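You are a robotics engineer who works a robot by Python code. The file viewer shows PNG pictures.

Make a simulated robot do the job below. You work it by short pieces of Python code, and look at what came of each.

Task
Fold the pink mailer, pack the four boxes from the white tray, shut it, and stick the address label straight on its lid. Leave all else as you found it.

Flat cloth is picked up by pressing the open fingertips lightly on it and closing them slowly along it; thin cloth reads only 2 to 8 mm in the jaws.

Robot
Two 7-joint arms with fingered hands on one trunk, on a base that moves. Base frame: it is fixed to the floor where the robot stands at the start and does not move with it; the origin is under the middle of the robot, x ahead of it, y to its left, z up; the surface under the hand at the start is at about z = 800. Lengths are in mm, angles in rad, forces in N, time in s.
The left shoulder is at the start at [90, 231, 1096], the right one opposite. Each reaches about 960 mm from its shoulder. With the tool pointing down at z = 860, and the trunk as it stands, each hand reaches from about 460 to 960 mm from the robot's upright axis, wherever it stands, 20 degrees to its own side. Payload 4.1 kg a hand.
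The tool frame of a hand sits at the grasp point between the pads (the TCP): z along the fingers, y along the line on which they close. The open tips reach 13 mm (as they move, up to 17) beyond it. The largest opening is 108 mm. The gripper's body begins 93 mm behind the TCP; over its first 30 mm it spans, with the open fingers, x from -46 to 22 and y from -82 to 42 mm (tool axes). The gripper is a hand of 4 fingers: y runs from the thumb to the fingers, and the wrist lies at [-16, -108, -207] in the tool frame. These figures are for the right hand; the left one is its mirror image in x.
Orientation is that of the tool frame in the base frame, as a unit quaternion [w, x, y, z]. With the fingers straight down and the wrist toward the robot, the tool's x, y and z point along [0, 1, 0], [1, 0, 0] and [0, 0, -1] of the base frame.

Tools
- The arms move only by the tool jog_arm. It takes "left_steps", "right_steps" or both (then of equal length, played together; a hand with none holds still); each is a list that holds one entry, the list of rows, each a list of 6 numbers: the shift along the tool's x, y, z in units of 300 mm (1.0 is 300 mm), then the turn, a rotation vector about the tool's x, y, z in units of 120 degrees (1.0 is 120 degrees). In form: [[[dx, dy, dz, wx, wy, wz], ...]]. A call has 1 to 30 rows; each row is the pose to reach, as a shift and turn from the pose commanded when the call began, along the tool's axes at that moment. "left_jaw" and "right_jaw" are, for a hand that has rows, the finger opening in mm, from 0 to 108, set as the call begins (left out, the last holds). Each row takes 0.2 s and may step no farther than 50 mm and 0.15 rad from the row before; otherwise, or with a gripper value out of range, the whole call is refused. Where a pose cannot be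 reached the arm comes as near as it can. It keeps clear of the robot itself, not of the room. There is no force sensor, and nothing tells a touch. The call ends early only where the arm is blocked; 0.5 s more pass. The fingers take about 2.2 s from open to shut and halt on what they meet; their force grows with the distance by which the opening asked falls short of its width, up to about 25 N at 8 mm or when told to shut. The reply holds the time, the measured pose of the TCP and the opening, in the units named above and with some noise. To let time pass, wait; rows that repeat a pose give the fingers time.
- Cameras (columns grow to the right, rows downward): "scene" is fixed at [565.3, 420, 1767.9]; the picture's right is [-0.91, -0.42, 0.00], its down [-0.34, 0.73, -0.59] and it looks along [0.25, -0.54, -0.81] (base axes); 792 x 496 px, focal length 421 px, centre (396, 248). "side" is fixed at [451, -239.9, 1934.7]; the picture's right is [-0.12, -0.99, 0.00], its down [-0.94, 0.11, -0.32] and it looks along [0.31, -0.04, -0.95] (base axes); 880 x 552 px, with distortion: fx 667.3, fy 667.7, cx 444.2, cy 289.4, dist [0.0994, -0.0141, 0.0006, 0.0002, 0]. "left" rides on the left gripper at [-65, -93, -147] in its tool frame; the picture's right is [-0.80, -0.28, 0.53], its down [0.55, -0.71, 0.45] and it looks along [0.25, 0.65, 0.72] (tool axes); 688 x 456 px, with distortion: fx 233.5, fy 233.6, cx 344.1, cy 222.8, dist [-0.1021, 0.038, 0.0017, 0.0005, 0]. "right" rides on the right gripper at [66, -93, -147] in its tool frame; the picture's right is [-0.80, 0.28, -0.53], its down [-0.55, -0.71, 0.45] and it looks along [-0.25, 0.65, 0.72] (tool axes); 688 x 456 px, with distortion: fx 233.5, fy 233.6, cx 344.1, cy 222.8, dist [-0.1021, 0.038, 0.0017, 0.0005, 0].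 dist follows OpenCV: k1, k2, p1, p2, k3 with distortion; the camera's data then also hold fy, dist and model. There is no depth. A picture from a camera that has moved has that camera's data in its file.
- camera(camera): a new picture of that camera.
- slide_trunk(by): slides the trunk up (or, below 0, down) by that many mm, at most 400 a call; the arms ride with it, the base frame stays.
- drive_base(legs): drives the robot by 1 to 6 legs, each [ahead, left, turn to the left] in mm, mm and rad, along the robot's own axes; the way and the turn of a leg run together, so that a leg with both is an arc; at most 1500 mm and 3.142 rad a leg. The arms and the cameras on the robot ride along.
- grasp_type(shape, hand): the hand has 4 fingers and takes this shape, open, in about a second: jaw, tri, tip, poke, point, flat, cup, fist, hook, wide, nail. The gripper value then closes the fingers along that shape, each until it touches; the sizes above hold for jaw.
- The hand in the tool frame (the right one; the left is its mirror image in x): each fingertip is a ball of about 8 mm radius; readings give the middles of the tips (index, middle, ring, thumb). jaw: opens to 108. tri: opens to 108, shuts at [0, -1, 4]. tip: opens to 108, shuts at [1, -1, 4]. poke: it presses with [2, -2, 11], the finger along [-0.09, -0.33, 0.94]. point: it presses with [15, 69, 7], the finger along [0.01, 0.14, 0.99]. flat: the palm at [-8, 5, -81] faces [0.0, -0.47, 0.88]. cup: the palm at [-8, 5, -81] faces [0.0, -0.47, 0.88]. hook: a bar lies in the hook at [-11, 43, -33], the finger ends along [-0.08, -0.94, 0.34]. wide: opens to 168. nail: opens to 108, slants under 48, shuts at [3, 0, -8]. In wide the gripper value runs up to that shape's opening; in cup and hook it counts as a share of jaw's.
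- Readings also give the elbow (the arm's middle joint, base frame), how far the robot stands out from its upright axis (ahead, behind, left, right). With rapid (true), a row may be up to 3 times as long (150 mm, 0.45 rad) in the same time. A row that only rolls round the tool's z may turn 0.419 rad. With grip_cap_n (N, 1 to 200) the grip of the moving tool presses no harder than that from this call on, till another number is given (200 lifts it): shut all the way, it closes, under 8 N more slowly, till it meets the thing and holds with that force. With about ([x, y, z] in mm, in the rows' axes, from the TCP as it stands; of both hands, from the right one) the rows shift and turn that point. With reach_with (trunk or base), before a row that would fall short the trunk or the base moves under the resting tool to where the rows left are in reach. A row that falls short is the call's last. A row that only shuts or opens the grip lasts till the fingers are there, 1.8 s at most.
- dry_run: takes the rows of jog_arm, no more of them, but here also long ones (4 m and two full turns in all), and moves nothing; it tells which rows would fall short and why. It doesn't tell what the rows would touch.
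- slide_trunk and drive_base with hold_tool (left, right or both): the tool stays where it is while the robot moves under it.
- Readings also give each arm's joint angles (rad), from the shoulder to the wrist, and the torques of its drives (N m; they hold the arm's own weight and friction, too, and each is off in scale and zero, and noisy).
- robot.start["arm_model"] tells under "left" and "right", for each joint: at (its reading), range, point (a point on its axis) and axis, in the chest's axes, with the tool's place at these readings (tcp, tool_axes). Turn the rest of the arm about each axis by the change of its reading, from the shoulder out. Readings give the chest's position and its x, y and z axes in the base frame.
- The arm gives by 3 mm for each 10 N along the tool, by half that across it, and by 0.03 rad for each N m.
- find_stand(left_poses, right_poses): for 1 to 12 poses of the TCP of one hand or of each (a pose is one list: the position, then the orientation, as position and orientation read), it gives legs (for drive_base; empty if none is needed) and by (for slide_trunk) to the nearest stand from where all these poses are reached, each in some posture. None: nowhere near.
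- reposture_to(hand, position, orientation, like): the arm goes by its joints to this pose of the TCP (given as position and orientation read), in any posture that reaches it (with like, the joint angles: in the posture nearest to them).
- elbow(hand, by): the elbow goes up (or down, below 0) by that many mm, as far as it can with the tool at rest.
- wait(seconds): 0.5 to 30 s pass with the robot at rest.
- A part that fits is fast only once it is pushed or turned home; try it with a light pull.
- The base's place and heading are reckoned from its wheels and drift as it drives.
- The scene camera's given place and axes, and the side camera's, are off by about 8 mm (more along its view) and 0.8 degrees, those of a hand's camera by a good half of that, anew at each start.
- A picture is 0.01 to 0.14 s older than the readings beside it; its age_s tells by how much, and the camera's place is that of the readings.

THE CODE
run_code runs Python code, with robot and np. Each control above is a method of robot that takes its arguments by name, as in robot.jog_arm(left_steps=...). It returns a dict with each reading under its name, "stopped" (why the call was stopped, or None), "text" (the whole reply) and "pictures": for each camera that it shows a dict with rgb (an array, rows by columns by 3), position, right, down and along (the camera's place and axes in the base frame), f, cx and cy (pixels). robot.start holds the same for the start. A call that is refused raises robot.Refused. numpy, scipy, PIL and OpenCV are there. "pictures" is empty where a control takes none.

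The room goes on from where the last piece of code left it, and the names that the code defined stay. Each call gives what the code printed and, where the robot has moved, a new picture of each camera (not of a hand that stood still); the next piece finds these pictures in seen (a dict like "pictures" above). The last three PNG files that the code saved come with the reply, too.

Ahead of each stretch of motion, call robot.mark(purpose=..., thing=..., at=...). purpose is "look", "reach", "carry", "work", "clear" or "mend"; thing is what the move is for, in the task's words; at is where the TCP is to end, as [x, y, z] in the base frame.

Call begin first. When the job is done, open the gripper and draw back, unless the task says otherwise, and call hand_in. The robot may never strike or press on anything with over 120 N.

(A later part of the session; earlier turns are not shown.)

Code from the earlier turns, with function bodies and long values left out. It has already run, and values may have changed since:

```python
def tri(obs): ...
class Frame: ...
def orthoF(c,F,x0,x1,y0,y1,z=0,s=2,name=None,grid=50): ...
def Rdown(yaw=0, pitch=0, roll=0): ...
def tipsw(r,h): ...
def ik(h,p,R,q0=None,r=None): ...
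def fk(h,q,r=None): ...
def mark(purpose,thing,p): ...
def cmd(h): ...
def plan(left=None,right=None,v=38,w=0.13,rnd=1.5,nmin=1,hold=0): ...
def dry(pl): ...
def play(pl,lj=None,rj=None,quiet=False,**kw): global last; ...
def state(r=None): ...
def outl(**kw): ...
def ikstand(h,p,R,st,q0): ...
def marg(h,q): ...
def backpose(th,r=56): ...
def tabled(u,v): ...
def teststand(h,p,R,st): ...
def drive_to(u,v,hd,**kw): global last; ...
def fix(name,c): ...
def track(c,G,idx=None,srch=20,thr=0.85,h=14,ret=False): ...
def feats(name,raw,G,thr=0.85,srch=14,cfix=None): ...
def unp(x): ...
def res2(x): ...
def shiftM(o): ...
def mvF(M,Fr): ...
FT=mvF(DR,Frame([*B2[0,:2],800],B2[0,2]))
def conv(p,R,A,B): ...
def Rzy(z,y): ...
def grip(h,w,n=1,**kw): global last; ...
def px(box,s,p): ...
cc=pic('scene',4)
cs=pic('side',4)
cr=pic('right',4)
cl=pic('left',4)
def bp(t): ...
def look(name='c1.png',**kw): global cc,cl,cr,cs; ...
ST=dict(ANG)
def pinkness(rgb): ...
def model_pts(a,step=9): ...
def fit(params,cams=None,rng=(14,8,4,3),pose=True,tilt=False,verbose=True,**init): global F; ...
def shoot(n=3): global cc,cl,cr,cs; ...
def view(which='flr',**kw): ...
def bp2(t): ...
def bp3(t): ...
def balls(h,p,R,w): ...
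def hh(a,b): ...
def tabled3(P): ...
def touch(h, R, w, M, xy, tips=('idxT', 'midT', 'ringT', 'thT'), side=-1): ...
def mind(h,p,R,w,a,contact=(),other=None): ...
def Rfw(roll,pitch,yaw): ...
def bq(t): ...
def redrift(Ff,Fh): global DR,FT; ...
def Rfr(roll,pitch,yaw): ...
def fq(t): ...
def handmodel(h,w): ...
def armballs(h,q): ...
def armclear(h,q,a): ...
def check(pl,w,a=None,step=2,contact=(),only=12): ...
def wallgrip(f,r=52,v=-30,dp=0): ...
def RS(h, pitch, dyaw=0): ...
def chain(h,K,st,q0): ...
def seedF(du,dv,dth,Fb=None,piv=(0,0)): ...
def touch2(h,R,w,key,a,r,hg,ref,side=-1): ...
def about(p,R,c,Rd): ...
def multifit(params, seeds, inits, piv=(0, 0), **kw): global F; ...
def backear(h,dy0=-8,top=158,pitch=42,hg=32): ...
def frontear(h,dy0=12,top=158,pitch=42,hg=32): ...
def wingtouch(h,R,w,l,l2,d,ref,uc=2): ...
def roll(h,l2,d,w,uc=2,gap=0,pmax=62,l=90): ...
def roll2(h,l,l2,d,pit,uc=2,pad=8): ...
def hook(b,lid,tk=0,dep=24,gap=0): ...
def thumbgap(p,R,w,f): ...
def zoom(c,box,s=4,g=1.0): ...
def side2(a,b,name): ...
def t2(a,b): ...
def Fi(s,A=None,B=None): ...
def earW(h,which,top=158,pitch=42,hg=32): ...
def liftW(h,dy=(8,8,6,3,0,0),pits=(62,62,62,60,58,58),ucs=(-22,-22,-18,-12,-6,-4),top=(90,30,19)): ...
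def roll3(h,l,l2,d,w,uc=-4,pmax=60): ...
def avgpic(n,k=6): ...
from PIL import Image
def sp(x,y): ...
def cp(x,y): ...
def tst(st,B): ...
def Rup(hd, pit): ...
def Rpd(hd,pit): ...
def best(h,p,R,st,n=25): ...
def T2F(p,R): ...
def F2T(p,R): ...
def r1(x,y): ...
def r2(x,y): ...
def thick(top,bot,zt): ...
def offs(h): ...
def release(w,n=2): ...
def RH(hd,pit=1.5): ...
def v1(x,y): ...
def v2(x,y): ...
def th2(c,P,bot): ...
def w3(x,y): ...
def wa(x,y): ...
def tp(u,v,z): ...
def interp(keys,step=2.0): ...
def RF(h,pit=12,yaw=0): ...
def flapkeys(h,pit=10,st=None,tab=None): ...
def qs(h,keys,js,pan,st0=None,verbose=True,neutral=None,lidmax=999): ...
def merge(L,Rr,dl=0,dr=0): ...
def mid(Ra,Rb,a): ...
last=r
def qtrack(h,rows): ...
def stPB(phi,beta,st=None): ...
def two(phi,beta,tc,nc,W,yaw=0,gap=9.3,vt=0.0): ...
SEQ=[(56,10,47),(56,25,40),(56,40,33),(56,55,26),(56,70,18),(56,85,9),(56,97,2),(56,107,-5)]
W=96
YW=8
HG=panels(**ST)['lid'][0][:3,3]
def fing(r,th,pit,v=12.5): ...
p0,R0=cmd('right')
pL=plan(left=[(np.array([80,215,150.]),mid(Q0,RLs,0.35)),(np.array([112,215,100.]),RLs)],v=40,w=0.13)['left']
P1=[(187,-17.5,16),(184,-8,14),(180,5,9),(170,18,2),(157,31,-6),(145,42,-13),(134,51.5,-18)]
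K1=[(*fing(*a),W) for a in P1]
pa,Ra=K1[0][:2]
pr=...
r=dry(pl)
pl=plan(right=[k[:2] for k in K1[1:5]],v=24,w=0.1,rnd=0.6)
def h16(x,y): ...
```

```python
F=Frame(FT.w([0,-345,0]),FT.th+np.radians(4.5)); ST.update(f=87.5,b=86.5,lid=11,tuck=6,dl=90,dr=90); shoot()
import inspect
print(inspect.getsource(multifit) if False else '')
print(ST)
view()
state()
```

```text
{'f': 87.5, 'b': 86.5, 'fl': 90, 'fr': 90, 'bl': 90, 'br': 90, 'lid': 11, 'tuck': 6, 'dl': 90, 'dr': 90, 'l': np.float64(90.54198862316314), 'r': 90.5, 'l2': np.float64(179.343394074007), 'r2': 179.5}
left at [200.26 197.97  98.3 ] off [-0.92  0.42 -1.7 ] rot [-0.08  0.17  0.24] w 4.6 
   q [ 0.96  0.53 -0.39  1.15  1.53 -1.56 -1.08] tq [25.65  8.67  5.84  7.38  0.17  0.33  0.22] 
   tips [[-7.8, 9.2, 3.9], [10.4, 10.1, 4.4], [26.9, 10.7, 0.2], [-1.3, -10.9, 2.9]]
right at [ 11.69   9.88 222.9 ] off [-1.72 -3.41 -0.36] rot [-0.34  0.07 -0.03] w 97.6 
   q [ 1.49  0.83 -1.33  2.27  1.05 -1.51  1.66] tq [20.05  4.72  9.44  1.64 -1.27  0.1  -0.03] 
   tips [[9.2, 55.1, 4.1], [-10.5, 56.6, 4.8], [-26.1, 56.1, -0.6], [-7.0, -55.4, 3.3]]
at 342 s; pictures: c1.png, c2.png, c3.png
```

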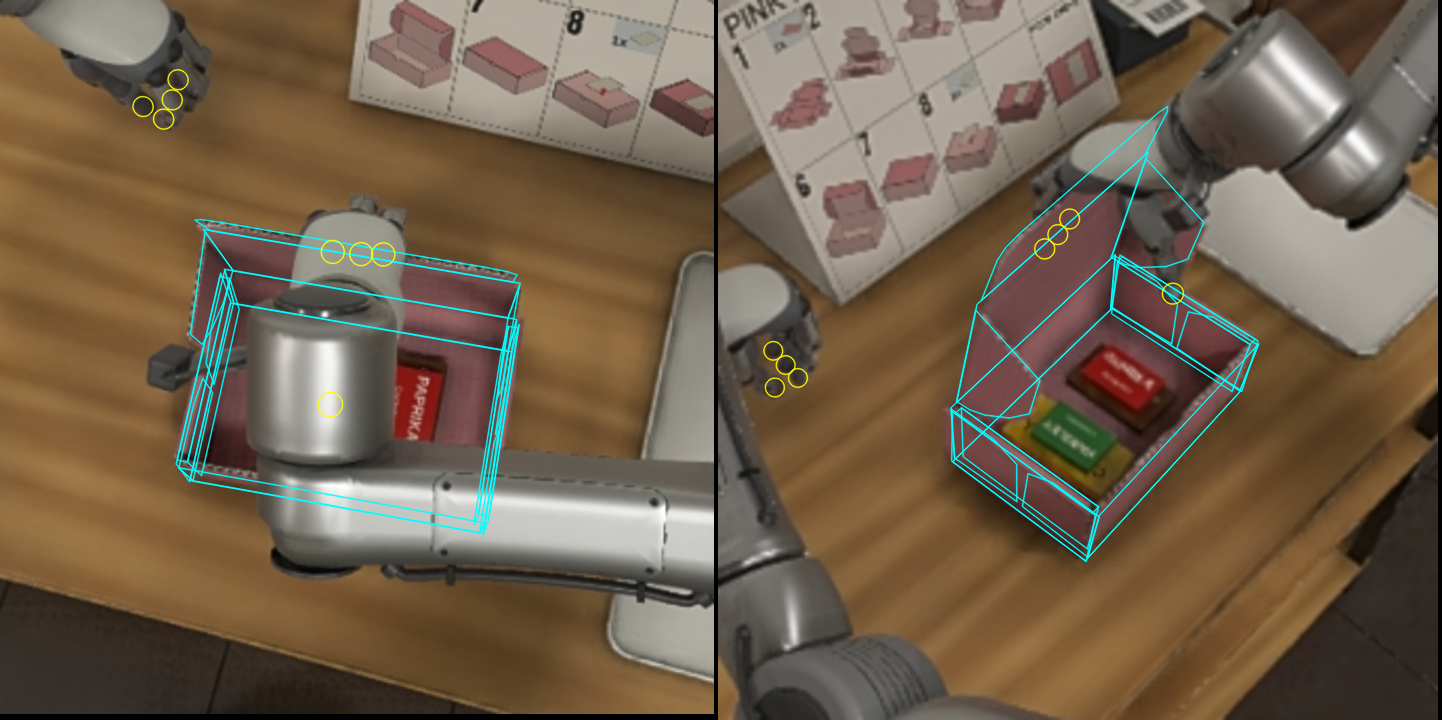

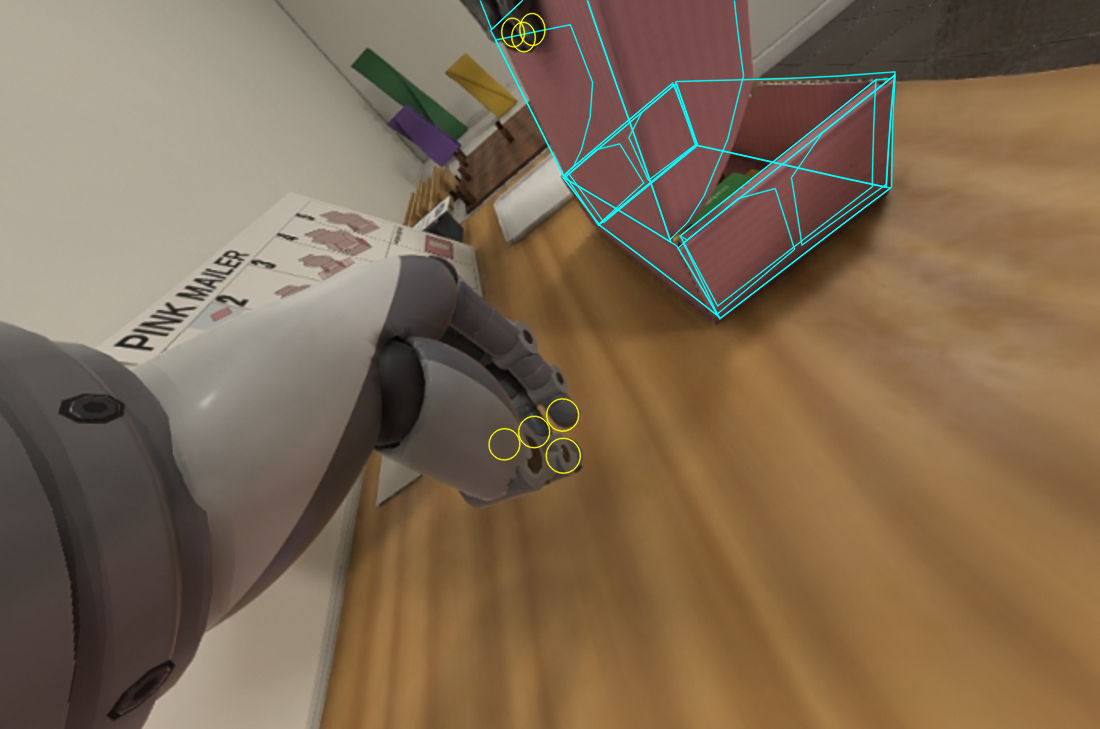

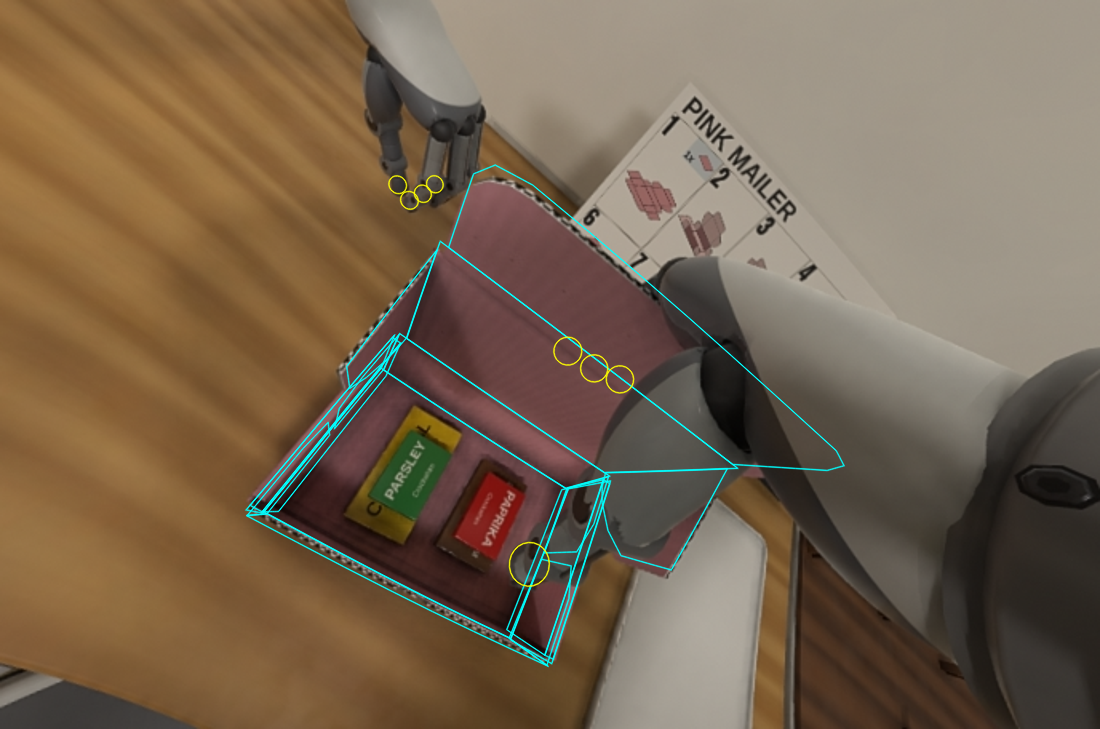

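```python
import inspect
F0=F; ST0=dict(ST)
r_=fit(['lid','tuck'])
print(r_)
print(FT.l(F.o),np.degrees(F.th-FT.th),ST)
```

```text
{'lid': '16.0(0.1)', 'tuck': '-2.0(0.4)'} shift [ 5.11 -0.27 -0.36 -0.   -0.   -0.  ] in table [   5.11 -344.87] 4.14 n [('side', 103), ('scene', 123), ('left', 45), ('right', 113)] med 0.8
None
[   5.11 -344.87    0.  ] 4.143801307667743 {'f': 87.5, 'b': 86.5, 'fl': 90, 'fr': 90, 'bl': 90, 'br': 90, 'lid': np.float64(15.978628532240261), 'tuck': np.float64(-1.9947490886279857), 'dl': 90, 'dr': 90, 'l': np.float64(90.54198862316314), 'r': 90.5, 'l2': np.float64(179.343394074007), 'r2': 179.5}
at 342 s; pictures: none, as the robot has not moved
```

```python
view()
print(T2F(np.array([0,0,0.]),np.eye(3)))
print('right tips',np.round(F.l(np.array(tipsw(last,'right'))) if False else tipsw(last,'right'),1))
print('left tips',np.round(tipsw(last,'left'),1))
print(cmd('right'),cmd('left'))
print(HG)
```

```text
(array([ 19.82, 344.34,   0.  ]), array([[ 1.  ,  0.07,  0.  ],
       [-0.07,  1.  ,  0.  ],
       [ 0.  ,  0.  ,  1.  ]]))
right tips [[ 784.1 -222.1 1012.9]
 [ 780.7 -241.5 1012.2]
 [ 777.  -256.6 1017.7]
 [ 673.6 -211.2 1025.5]]
left tips [[ 951.6  -95.5  895.8]
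 [ 968.1 -103.3  895.3]
 [ 983.4 -109.5  899.5]
 [ 965.2  -79.4  893.9]]
(array([  8.22,  13.62, 223.26]), array([[-0.04,  0.99, -0.1 ],
       [ 1.  ,  0.04, -0.  ],
       [-0.  , -0.1 , -0.99]])) (array([194.84, 199.04, 100.  ]), array([[ 0.99, -0.1 , -0.01],
       [-0.1 , -0.98, -0.14],
       [ 0.  ,  0.14, -0.99]]))
[80.76  0.   78.85]
at 342 s; pictures: c1.png, c2.png, c3.png
```

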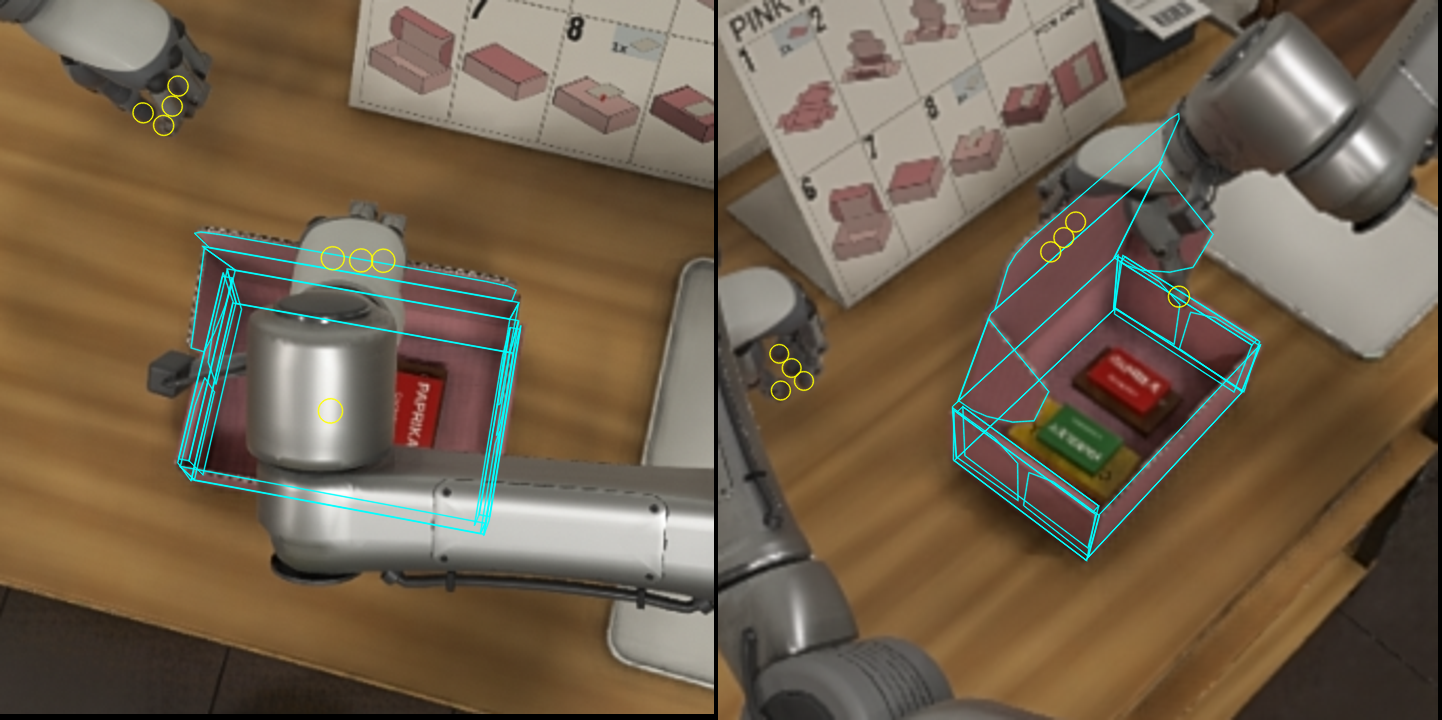

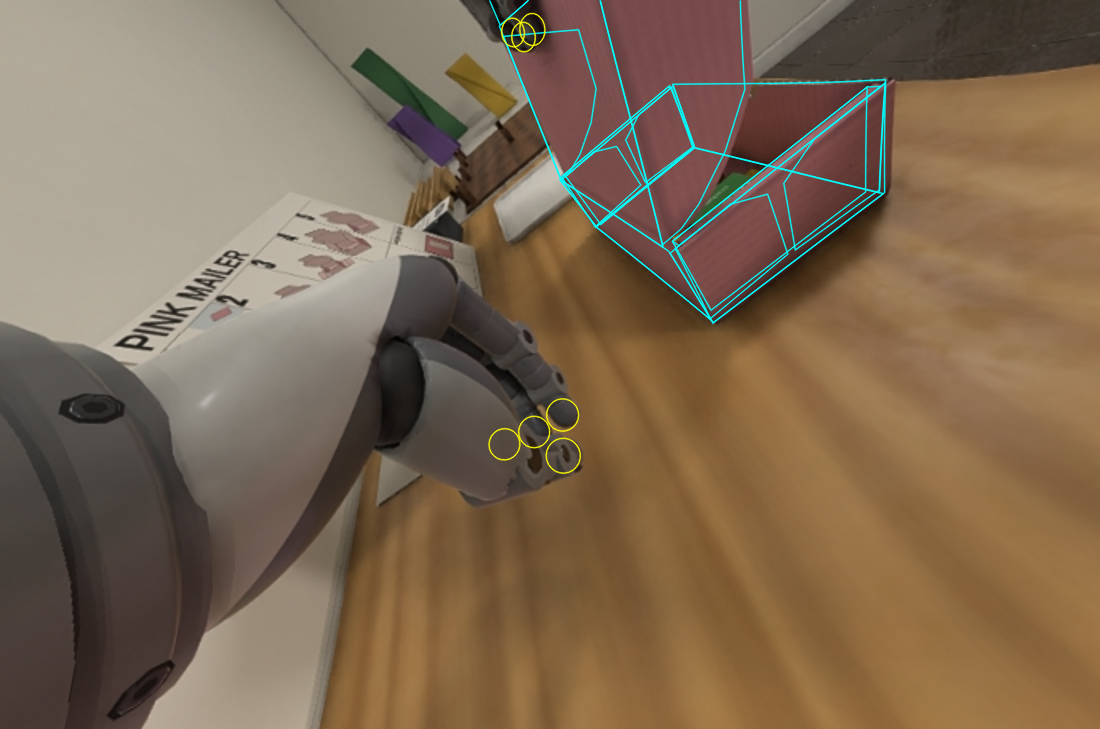

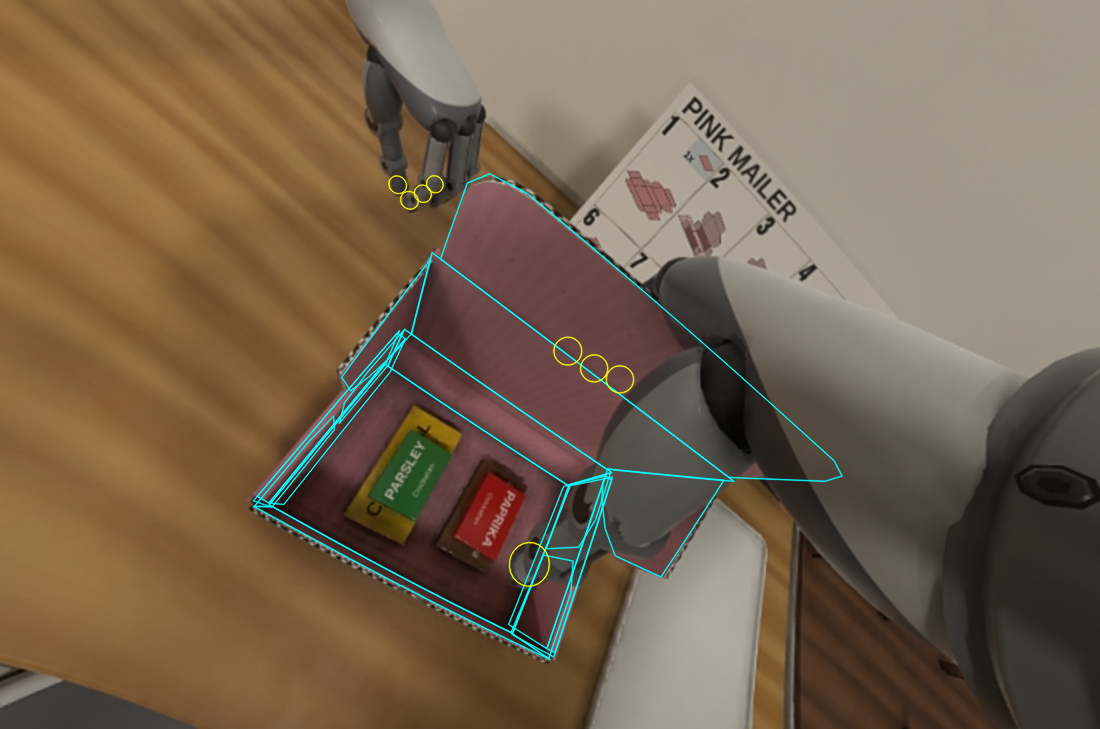

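```python
Fk=F; STk=dict(ST)
try:
    fit(['lid','tuck','f','b'],tilt=True)
except Exception as e: print('err',e)
print(np.round(F.R,3)); print(ST)
Ft=F; STt=dict(ST)
F=Fk; ST.update(STk)
print(np.round(RH(-90,20),2))
def RW(p,yaw=0):
    p=np.radians(p); y=np.array([1,0,0.]); z=np.array([0,-np.cos(p),-np.sin(p)]); x=np.cross(y,z)
    from scipy.spatial.transform import Rotation as Ro
    return Ro.from_euler('z',yaw,degrees=True).as_matrix()@np.c_[x,y,z]
print(np.round(RW(20),2))
q0=np.array(last['left']['joints']) if 'left' in last and isinstance(last['left'],dict) and 'joints' in last['left'] else None
print([k for k in last.keys()])
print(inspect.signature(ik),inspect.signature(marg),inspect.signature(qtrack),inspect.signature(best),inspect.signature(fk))
```

```text
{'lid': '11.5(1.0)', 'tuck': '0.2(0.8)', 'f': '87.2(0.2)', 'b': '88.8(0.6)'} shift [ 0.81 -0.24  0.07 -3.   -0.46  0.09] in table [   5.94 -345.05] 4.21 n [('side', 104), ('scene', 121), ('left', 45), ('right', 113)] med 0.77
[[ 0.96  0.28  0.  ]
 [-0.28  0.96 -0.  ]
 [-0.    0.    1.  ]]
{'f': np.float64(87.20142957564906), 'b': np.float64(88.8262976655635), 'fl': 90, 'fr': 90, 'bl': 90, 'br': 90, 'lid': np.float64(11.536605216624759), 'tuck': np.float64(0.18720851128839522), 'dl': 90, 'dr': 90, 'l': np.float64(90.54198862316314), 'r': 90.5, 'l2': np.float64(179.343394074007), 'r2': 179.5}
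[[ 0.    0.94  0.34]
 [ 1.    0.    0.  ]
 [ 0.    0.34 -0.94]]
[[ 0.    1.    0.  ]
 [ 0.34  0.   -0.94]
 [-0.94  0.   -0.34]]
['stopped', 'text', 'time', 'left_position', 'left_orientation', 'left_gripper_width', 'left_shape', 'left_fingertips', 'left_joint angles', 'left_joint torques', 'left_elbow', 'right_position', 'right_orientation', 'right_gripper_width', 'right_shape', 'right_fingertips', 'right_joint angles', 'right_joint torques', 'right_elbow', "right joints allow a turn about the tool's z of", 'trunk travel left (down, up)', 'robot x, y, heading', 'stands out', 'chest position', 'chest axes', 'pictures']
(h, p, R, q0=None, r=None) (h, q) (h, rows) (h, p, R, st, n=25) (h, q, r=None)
at 342 s; pictures: none, as the robot has not moved
```

```python
F=Fk; ST.update(STk); ST.update(f=87.3,b=88.0,lid=13.5,tuck=0)
qL=np.array(last['left_joint angles']); qR=np.array(last['right_joint angles'])
for pit in (15,25,35):
  for du in (0,30,60):
    R=RW(pit); p=np.array([du,105-16*np.cos(np.radians(pit)),45-16*np.sin(np.radians(pit))])
    res=None
    for q0 in (qL,np.array([0.5,0.8,-0.5,1.8,0,-0.5,0]),np.array([0.9,0.8,-0.5,1.8,1.5,0.5,-1.5])):
        q,pe,re_=ik('left',p,R,q0)
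        print(pit,du,np.round(q,2),round(pe,1),round(re_,3),np.round(marg('left',q),2))
print(robot.start['arm_model']['left'])
```

```text
15 0 [ 0.03  0.38 -0.46  2.05  0.8  -0.56  1.  ] 0.0 0.0 0.56
15 0 [ 0.04  0.41 -0.49  2.04  0.77 -0.52  1.04] 0.0 0.0 0.57
15 0 [ 0.97  0.97 -1.63  2.08  2.29  0.63  0.3 ] 0.0 0.0 0.53
15 30 [ 0.1   0.38 -0.45  1.97  0.85 -0.56  0.97] 0.0 0.0 0.64
15 30 [ 0.11  0.41 -0.47  1.97  0.84 -0.53  1.01] 0.0 0.0 0.64
15 30 [ 0.99  0.96 -1.62  2.    2.26  0.58  0.37] 0.0 0.0 0.6
15 60 [ 0.17  0.38 -0.44  1.9   0.91 -0.55  0.94] 0.0 0.0 0.71
15 60 [ 0.17  0.41 -0.46  1.89  0.9  -0.52  0.97] 0.0 0.0 0.72
15 60 [ 1.01  0.93 -1.61  1.92  2.23  0.53  0.43] 0.0 0.0 0.63
25 0 [ 0.06  0.4  -0.5   2.09  0.58 -0.7   1.11] 0.0 0.0 0.52
25 0 [ 0.07  0.41 -0.52  2.09  0.57 -0.69  1.14] 0.0 0.0 0.52
25 0 [ 1.23  0.94 -1.86  2.12  2.52  0.73  0.18] 0.0 0.0 0.34
25 30 [ 0.13  0.39 -0.48  2.02  0.64 -0.7   1.08] 0.0 0.0 0.59
25 30 [ 0.13  0.4  -0.49  2.02  0.63 -0.69  1.1 ] 0.0 0.0 0.59
25 30 [ 1.25  0.92 -1.87  2.04  2.5   0.68  0.25] 0.0 0.0 0.36
25 60 [ 0.19  0.39 -0.46  1.94  0.7  -0.69  1.05] 0.0 0.0 0.67
25 60 [ 0.2   0.4  -0.48  1.94  0.69 -0.68  1.07] 0.0 0.0 0.67
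25 60 [ 1.27  0.9  -1.86  1.95  2.47  0.62  0.31] 0.0 0.0 0.39
35 0 [ 0.11  0.42 -0.56  2.13  0.43 -0.86  1.2 ] 0.0 0.0 0.48
35 0 [ 0.12  0.43 -0.56  2.13  0.42 -0.85  1.21] 0.0 0.0 0.48
35 0 [ 1.45  0.86 -2.06  2.14  2.73  0.82  0.12] 0.0 0.0 0.13
35 30 [ 0.18  0.41 -0.53  2.05  0.48 -0.85  1.17] 0.0 0.0 0.56
35 30 [ 0.18  0.42 -0.54  2.05  0.48 -0.85  1.17] 0.0 0.0 0.56
35 30 [ 1.48  0.84 -2.07  2.06  2.71  0.75  0.18] 0.0 0.0 0.15
35 60 [ 0.24  0.41 -0.51  1.97  0.53 -0.84  1.14] 0.0 0.0 0.64
35 60 [ 0.24  0.41 -0.52  1.97  0.53 -0.83  1.14] 0.0 0.0 0.64
35 60 [ 1.5   0.82 -2.08  1.97  2.69  0.69  0.25] 0.0 0.0 0.18
{'at': [1.91881, 0.78575, -1.48318, 1.46538, -1.71007, 1.2809, -2.00242], 'range': [[-1.15192, 2.96706], [-0.40143, 2.56563], [-2.56563, 2.56563], [0.03491, 2.51327], [-2.86234, 2.86234], [-2.00713, 2.00713], [-3.00197, 3.00197]], 'point': [[66.2, 167.5, 0.3], [86.5, 232.5, 28.1], [181.9, 273.6, 77.3], [417.1, 340.6, 191.3], [493.8, 262.9, 206.7], [557.3, 40.2, 174.9], [590.6, 40.1, 131.2]], 'axis': [[0.001, -0.9558, -0.2939], [-0.3443, -0.2763, 0.8973], [-0.8298, -0.3576, -0.4285], [0.3815, 0.1971, -0.9031], [-0.4924, 0.8702, -0.0181], [0.7218, 0.4199, 0.5501], [-0.6068, 0.0016, 0.7949]], 'slides': [False, False, False, False, False, False, False], 'tcp': [666.8, 23.6, -31.3], 'tool_axes': [[-0.0004, 1.0, -0.0024], [1.0, 0.0004, 0.0062], [0.0062, -0.0024, -1.0]]}
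at 342 s; pictures: none, as the robot has not moved
```

```python
pL,RL=cmd('left')
pre=np.array([0.5,158,62]); Rg=RW(22)
keysL=[(np.array([110,205,95]),RW(56,-46)),(np.array([30,190,72]),RW(30,-10)),(pre,Rg)]
plA=plan(left=keysL,v=40,w=0.135)
print(type(plA), {k:len(v) for k,v in plA.items()} if isinstance(plA,dict) else len(plA))
print(qtrack('left',plA['left']))
print(dry(plA))
print(check(plA,{'left':4,'right':96}))
print([n for n in ['SEQ','YW','P1','K2','KEYS'] if n in globals()])
print(two(56,10,79.5,6,96,8))
print(fing(134,51.5,-18))
```

```text
<class 'dict'> {'left': 17}
left 0 [ 1.05  0.66 -0.7   1.15  1.79 -1.37 -1.06] 0.64
left 3 [ 0.94  0.73 -0.66  1.33  1.77 -1.28 -0.63] 0.72
left 6 [ 0.83  0.79 -0.63  1.51  1.71 -1.19 -0.17] 0.82
left 9 [ 0.63  0.84 -0.54  1.73  1.6  -1.04  0.24] 0.88
left 12 [ 0.35  0.83 -0.45  1.97  1.37 -0.79  0.64] 0.64
left 15 [ 0.09  0.69 -0.48  2.14  0.84 -0.57  1.12] 0.47
left 16 [ 0.06  0.67 -0.51  2.14  0.74 -0.52  1.21] 0.47
None
rows 17 every row is in reach
left fingertips at the last pose, as now bent (base frame): [[772.0, -84.0, 867.0], [774.0, -78.0, 850.0], [777.0, -68.0, 836.0], [753.0, -75.0, 861.0]]
{'stopped': None, 'text': 'every row is in reach\nleft fingertips at the last pose, as now bent (base frame): [[772.0, -84.0, 867.0], [774.0, -78.0, 850.0], [777.0, -68.0, 836.0], [753.0, -75.0, 861.0]]', 'every row is in reach': '', 'left fingertips at the last pose, as now bent (base frame)': [[772.0, -84.0, 867.0], [774.0, -78.0, 850.0], [777.0, -68.0, 836.0], [753.0, -75.0, 861.0]], 'pictures': {}}
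None
['SEQ', 'YW', 'P1']
(array([-65.03,  12.69, 181.22]), array([[-0.14,  0.91, -0.39],
       [ 0.99,  0.13, -0.05],
       [ 0.  , -0.39, -0.92]]), np.float64(-23.25))
(array([-75.62,  12.5 , 183.38]), array([[-0.14,  0.94, -0.31],
       [ 0.99,  0.13, -0.04],
       [ 0.  , -0.31, -0.95]]))
at 342 s; pictures: scene, side
```

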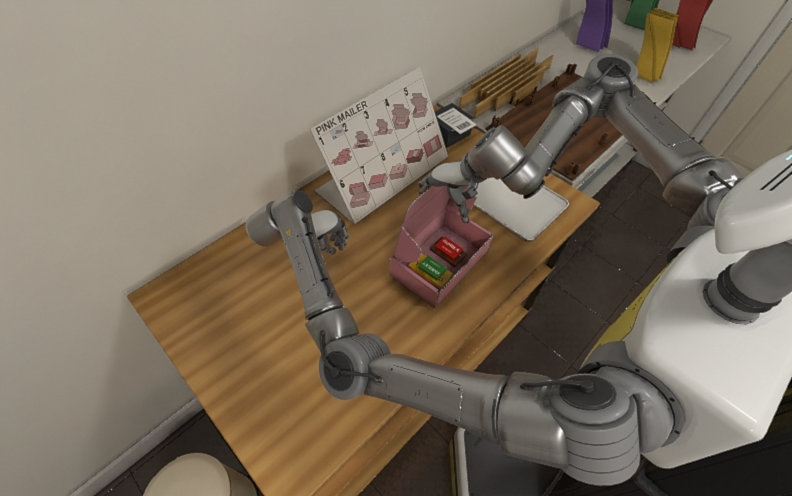

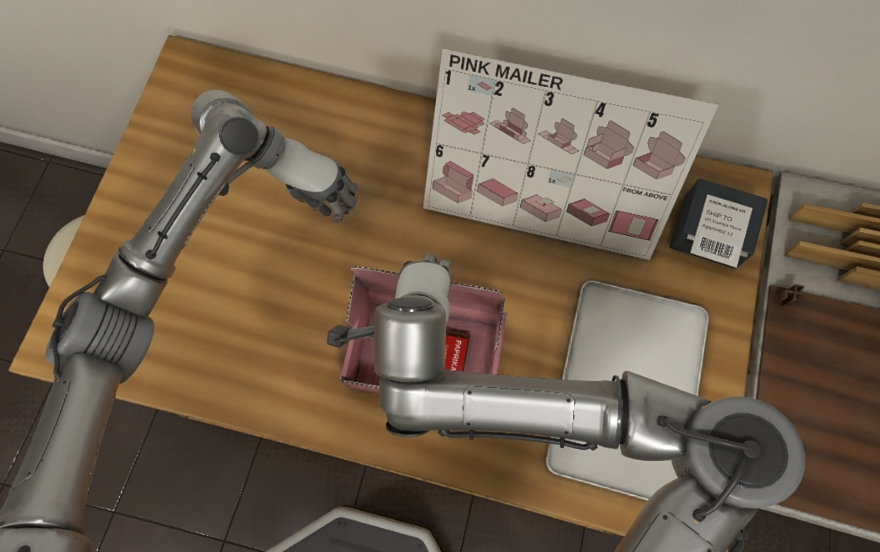

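```python
from scipy.spatial.transform import Rotation as Ro
def jpts(h,q):
    m=robot.start['arm_model'][h]; A=np.array(last['chest axes']); c=np.array(last['chest position'])
    M=np.eye(3); t=np.zeros(3); out=[]
    for i in range(7):
        p=np.array(m['point'][i]); a=np.array(m['axis'][i]); out.append(M@p+t)
        Ri=Ro.from_rotvec(a/np.linalg.norm(a)*(q[i]-m['at'][i])).as_matrix()
        t=M@(p-Ri@p)+t; M=M@Ri
    out.append(M@np.array(m['tcp'])+t)
    return np.array([FT.l(c+A.T@o) for o in out])
print(np.round(jpts('left',qL)), FT.l(np.array(last['left_elbow'])), FT.l(np.array(last['left_position'])))
for q in ([0.06,0.67,-0.51,2.14,0.74,-0.52,1.21],[0.06,0.4,-0.5,2.09,0.58,-0.7,1.11]):
    print(np.round(jpts('left',np.array(q))))
print(SEQ)
for du in (0,30,60,80):
    q=qR.copy(); ms=[]
    ks=[fing(*a) for a in [(134,31,-6),(134,42,-13),(134,51.5,-18)]]+[two(ph,be,73+8.9*np.sin(np.radians(ps)),8.9*np.cos(np.radians(ps)),96,8)[:2] for ph,be,ps in SEQ]+[two(ph,be,tc,9,96,8)[:2] for ph,be,tc in [(59,107,65),(63,106,56),(67,104,48)]]
    for p,R in ks:
        q,pe,re_=ik('right',p+np.array([du,0,0]),R,q); ms.append(round(float(marg('right',q)),2) if pe<1 else -1)
    print(du,ms,np.round(q,2))
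```

```text
[[-476. -131.  394.]
 [-458.  -60.  403.]
 [-366.  -16.  349.]
 [-133.   68.  243.]
 [ -26.   48.  257.]
 [ 202.    7.  291.]
 [ 201.  -32.  252.]
 [ 182. -130.  102.]] [-134.92   64.14  246.2 ] [ 184.11 -131.93   98.3 ]
[[-476. -131.  394.]
 [-475.  -57.  394.]
 [-469.   14.  304.]
 [-426.  167.   86.]
 [-334.  106.   83.]
 [-129.    2.  122.]
 [ -93.  -36.  106.]
 [  -7. -188.   59.]]
[[-476. -131.  394.]
 [-475.  -57.  394.]
 [-468.  -13.  288.]
 [-425.   77.   37.]
 [-332.   18.   46.]
 [-124.  -67.  111.]
 [ -88. -104.   92.]
 [  -1. -252.   37.]]
[(56, 10, 47), (56, 25, 40), (56, 40, 33), (56, 55, 26), (56, 70, 18), (56, 85, 9), (56, 97, 2), (56, 107, -5)]
0 [0.2, 0.21, 0.23, 0.32, 0.2, 0.12, -1, -1, 0.18, 0.25, 0.3, 0.3, 0.29, 0.29] [ 0.73  0.59 -1.13  2.32  0.13 -1.67  1.27]
30 [0.29, 0.3, 0.32, 0.42, 0.29, 0.2, 0.17, 0.19, 0.24, 0.3, 0.34, 0.34, 0.35, 0.35] [ 0.98  0.72 -1.34  2.26  0.25 -1.51  1.51]
60 [0.38, 0.4, 0.41, 0.52, 0.38, 0.29, 0.25, 0.27, 0.32, 0.37, 0.42, 0.42, 0.43, 0.43] [ 1.    0.71 -1.32  2.18  0.29 -1.45  1.48]
80 [0.45, 0.46, 0.48, 0.59, 0.44, 0.35, 0.31, 0.32, 0.37, 0.43, 0.47, 0.48, 0.49, 0.49] [ 1.01  0.7  -1.3   2.12  0.31 -1.41  1.45]
at 342 s; pictures: none, as the robot has not moved
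```

```python
Rg=RW(24); pre=np.array([1.0,156,64])
keysL=[(np.array([110,205,95]),RW(56,-46)),(np.array([30,188,74]),RW(31,-10)),(pre,Rg)]
plA=plan(left=keysL,v=40,w=0.135)
mark('reach','pink mailer',np.array([1,95,42.]))
play(plA,quiet=True)
r=robot.grasp_type(shape='wide',hand='left'); last=r
print(r['stopped']); state()
print(np.round([F.l(t) for t in tipsw(last,'left')],1))
shoot(); view()
```

```text
None
left at [ -0.46 155.7   64.1 ] off [-1.46 -0.3   0.1 ] rot [-0.65  0.13  0.25] w 161.9 
   q [-0.02  0.28 -0.17  2.18  0.88 -0.96  0.81] tq [ 8.77  2.75  2.6  10.74 -0.35  0.99  0.18] 
   tips [[-8.3, 87.2, -17.3], [9.9, 86.8, -15.0], [27.9, 87.1, -18.7], [10.2, -87.9, -13.3]]
right at [  6.8    9.96 222.9 ] off [-1.42 -3.65 -0.36] rot [-0.18  0.09 -0.04] w 97.7 
   q [ 1.49  0.83 -1.33  2.26  1.05 -1.51  1.65] tq [20.23  4.76  9.64  1.36 -1.26  0.11 -0.01] 
   tips [[9.3, 55.1, 4.5], [-10.5, 56.6, 4.8], [-26.1, 56.1, -0.6], [-7.0, -55.4, 3.3]]
[[ 86.7 168.7  78.4]
 [ 86.3 173.8  60.8]
 [ 86.5 184.3  45.7]
 [-88.4 171.6  60.2]]
at 347 s; pictures: scene, left, side, c1.png, c2.png, c3.png
```

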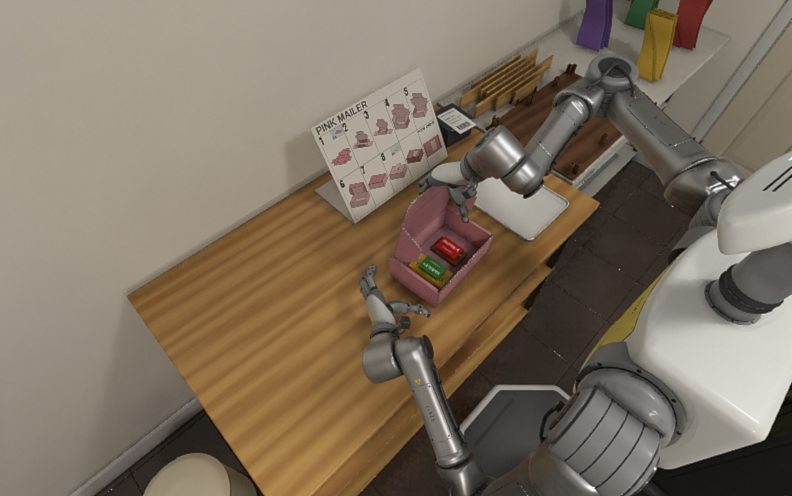

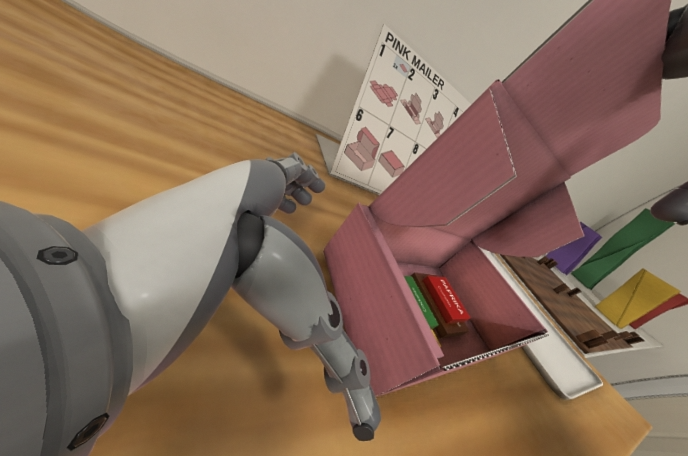

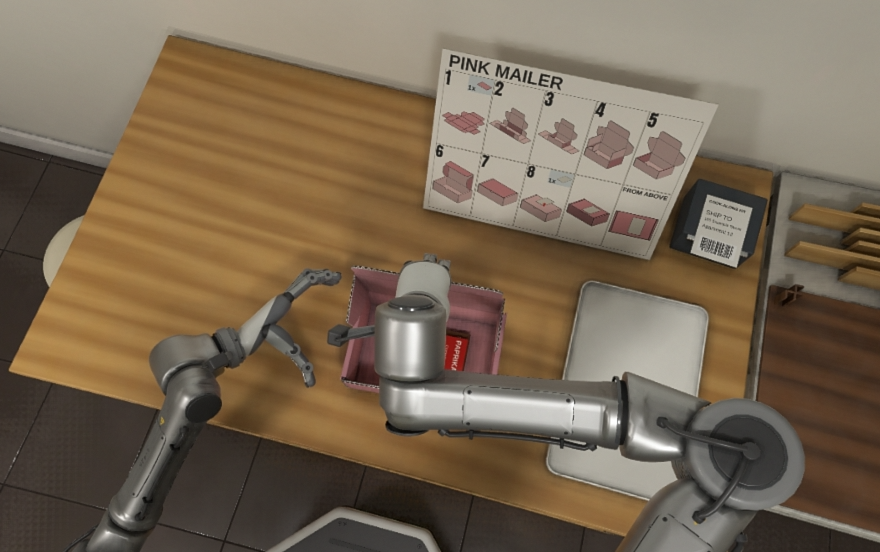

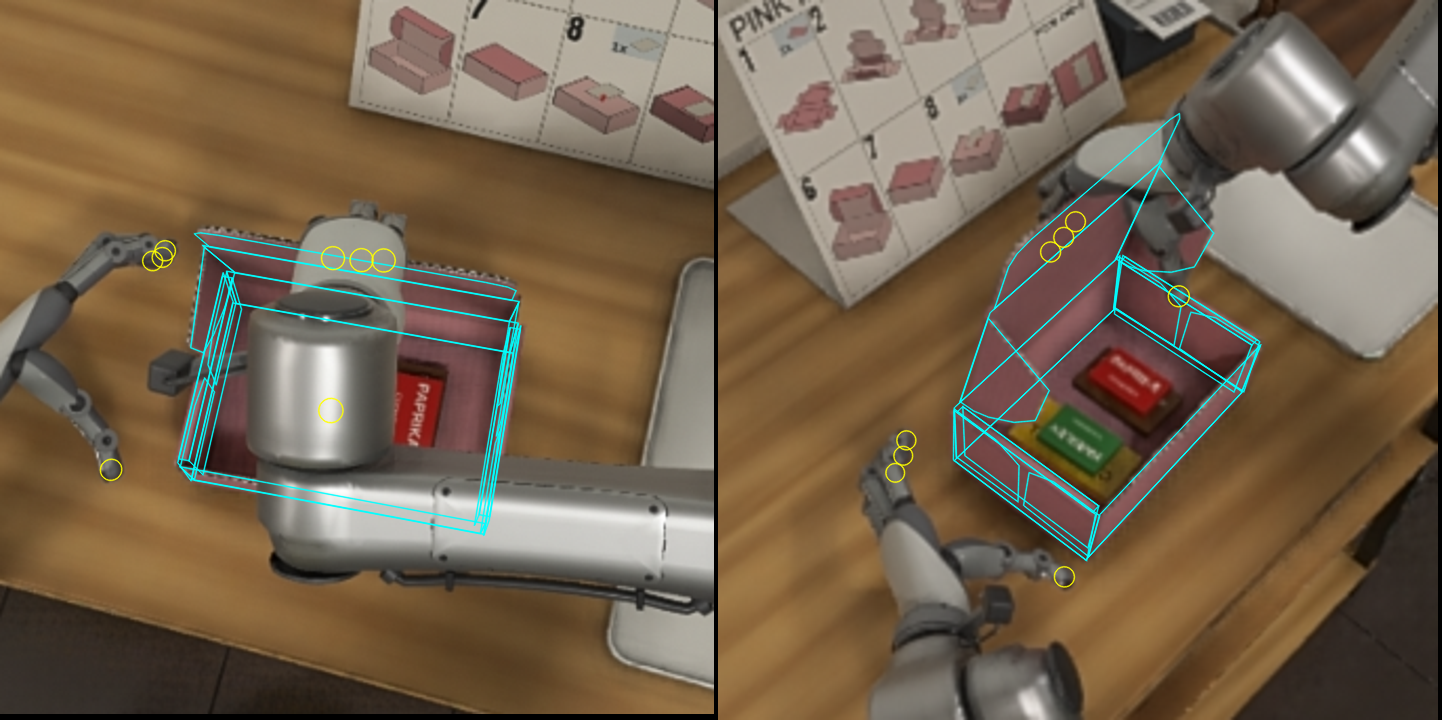

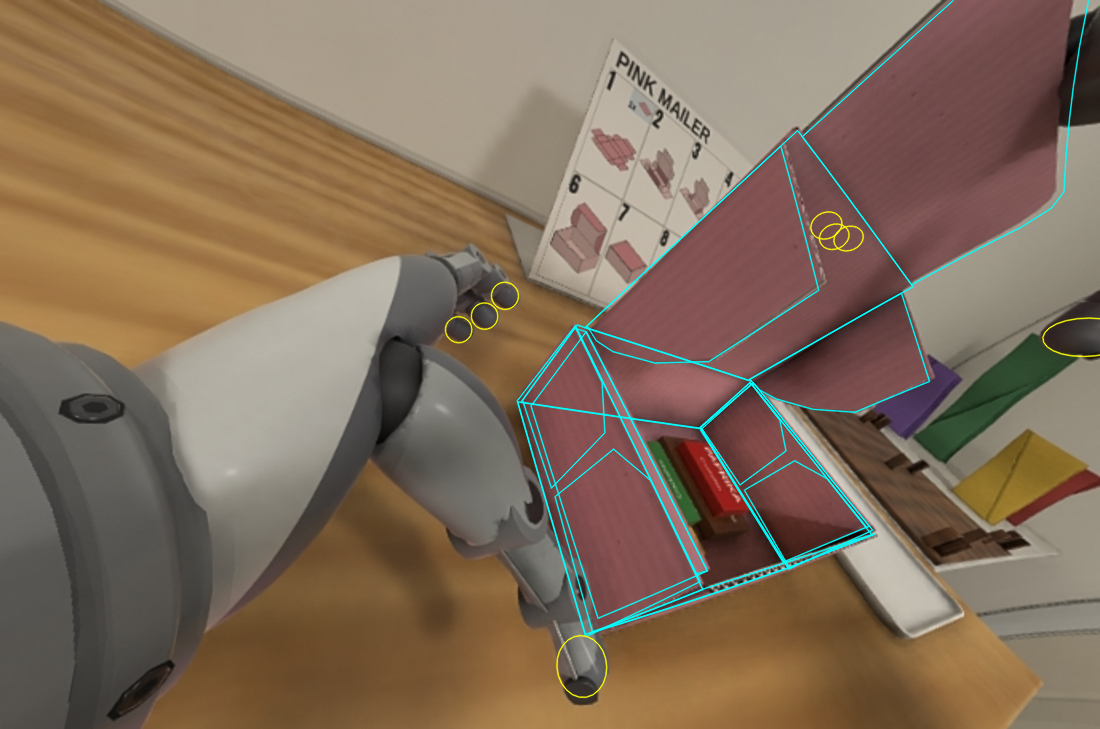

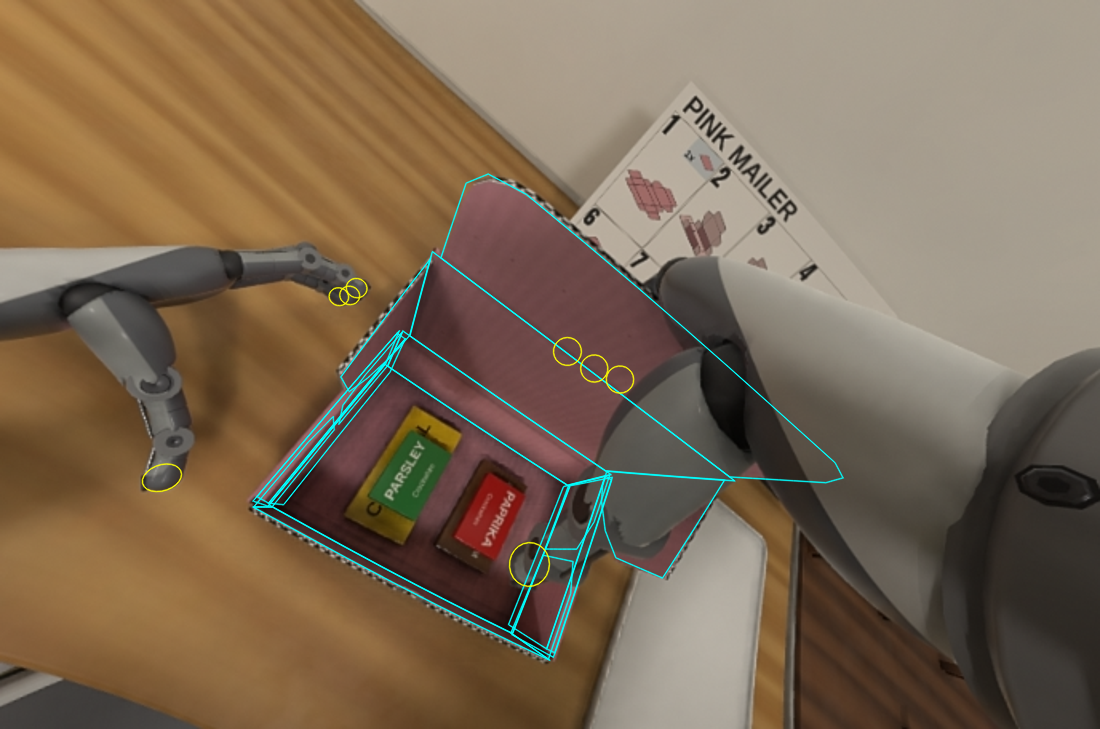

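```python
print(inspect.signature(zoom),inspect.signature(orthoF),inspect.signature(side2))
a=zoom(cs,(225,250,365,400),6,1.2); b=zoom(cr,(0,130,260,330),4,1.2)
side2(a,b,'z1.png')
orthoF(cs,F,-140,140,60,340,z=62,s=3,name='z2.png',grid=20)
```

```text
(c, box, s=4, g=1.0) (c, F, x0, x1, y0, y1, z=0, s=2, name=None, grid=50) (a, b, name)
at 347 s; pictures: z1.png, z2.png
```

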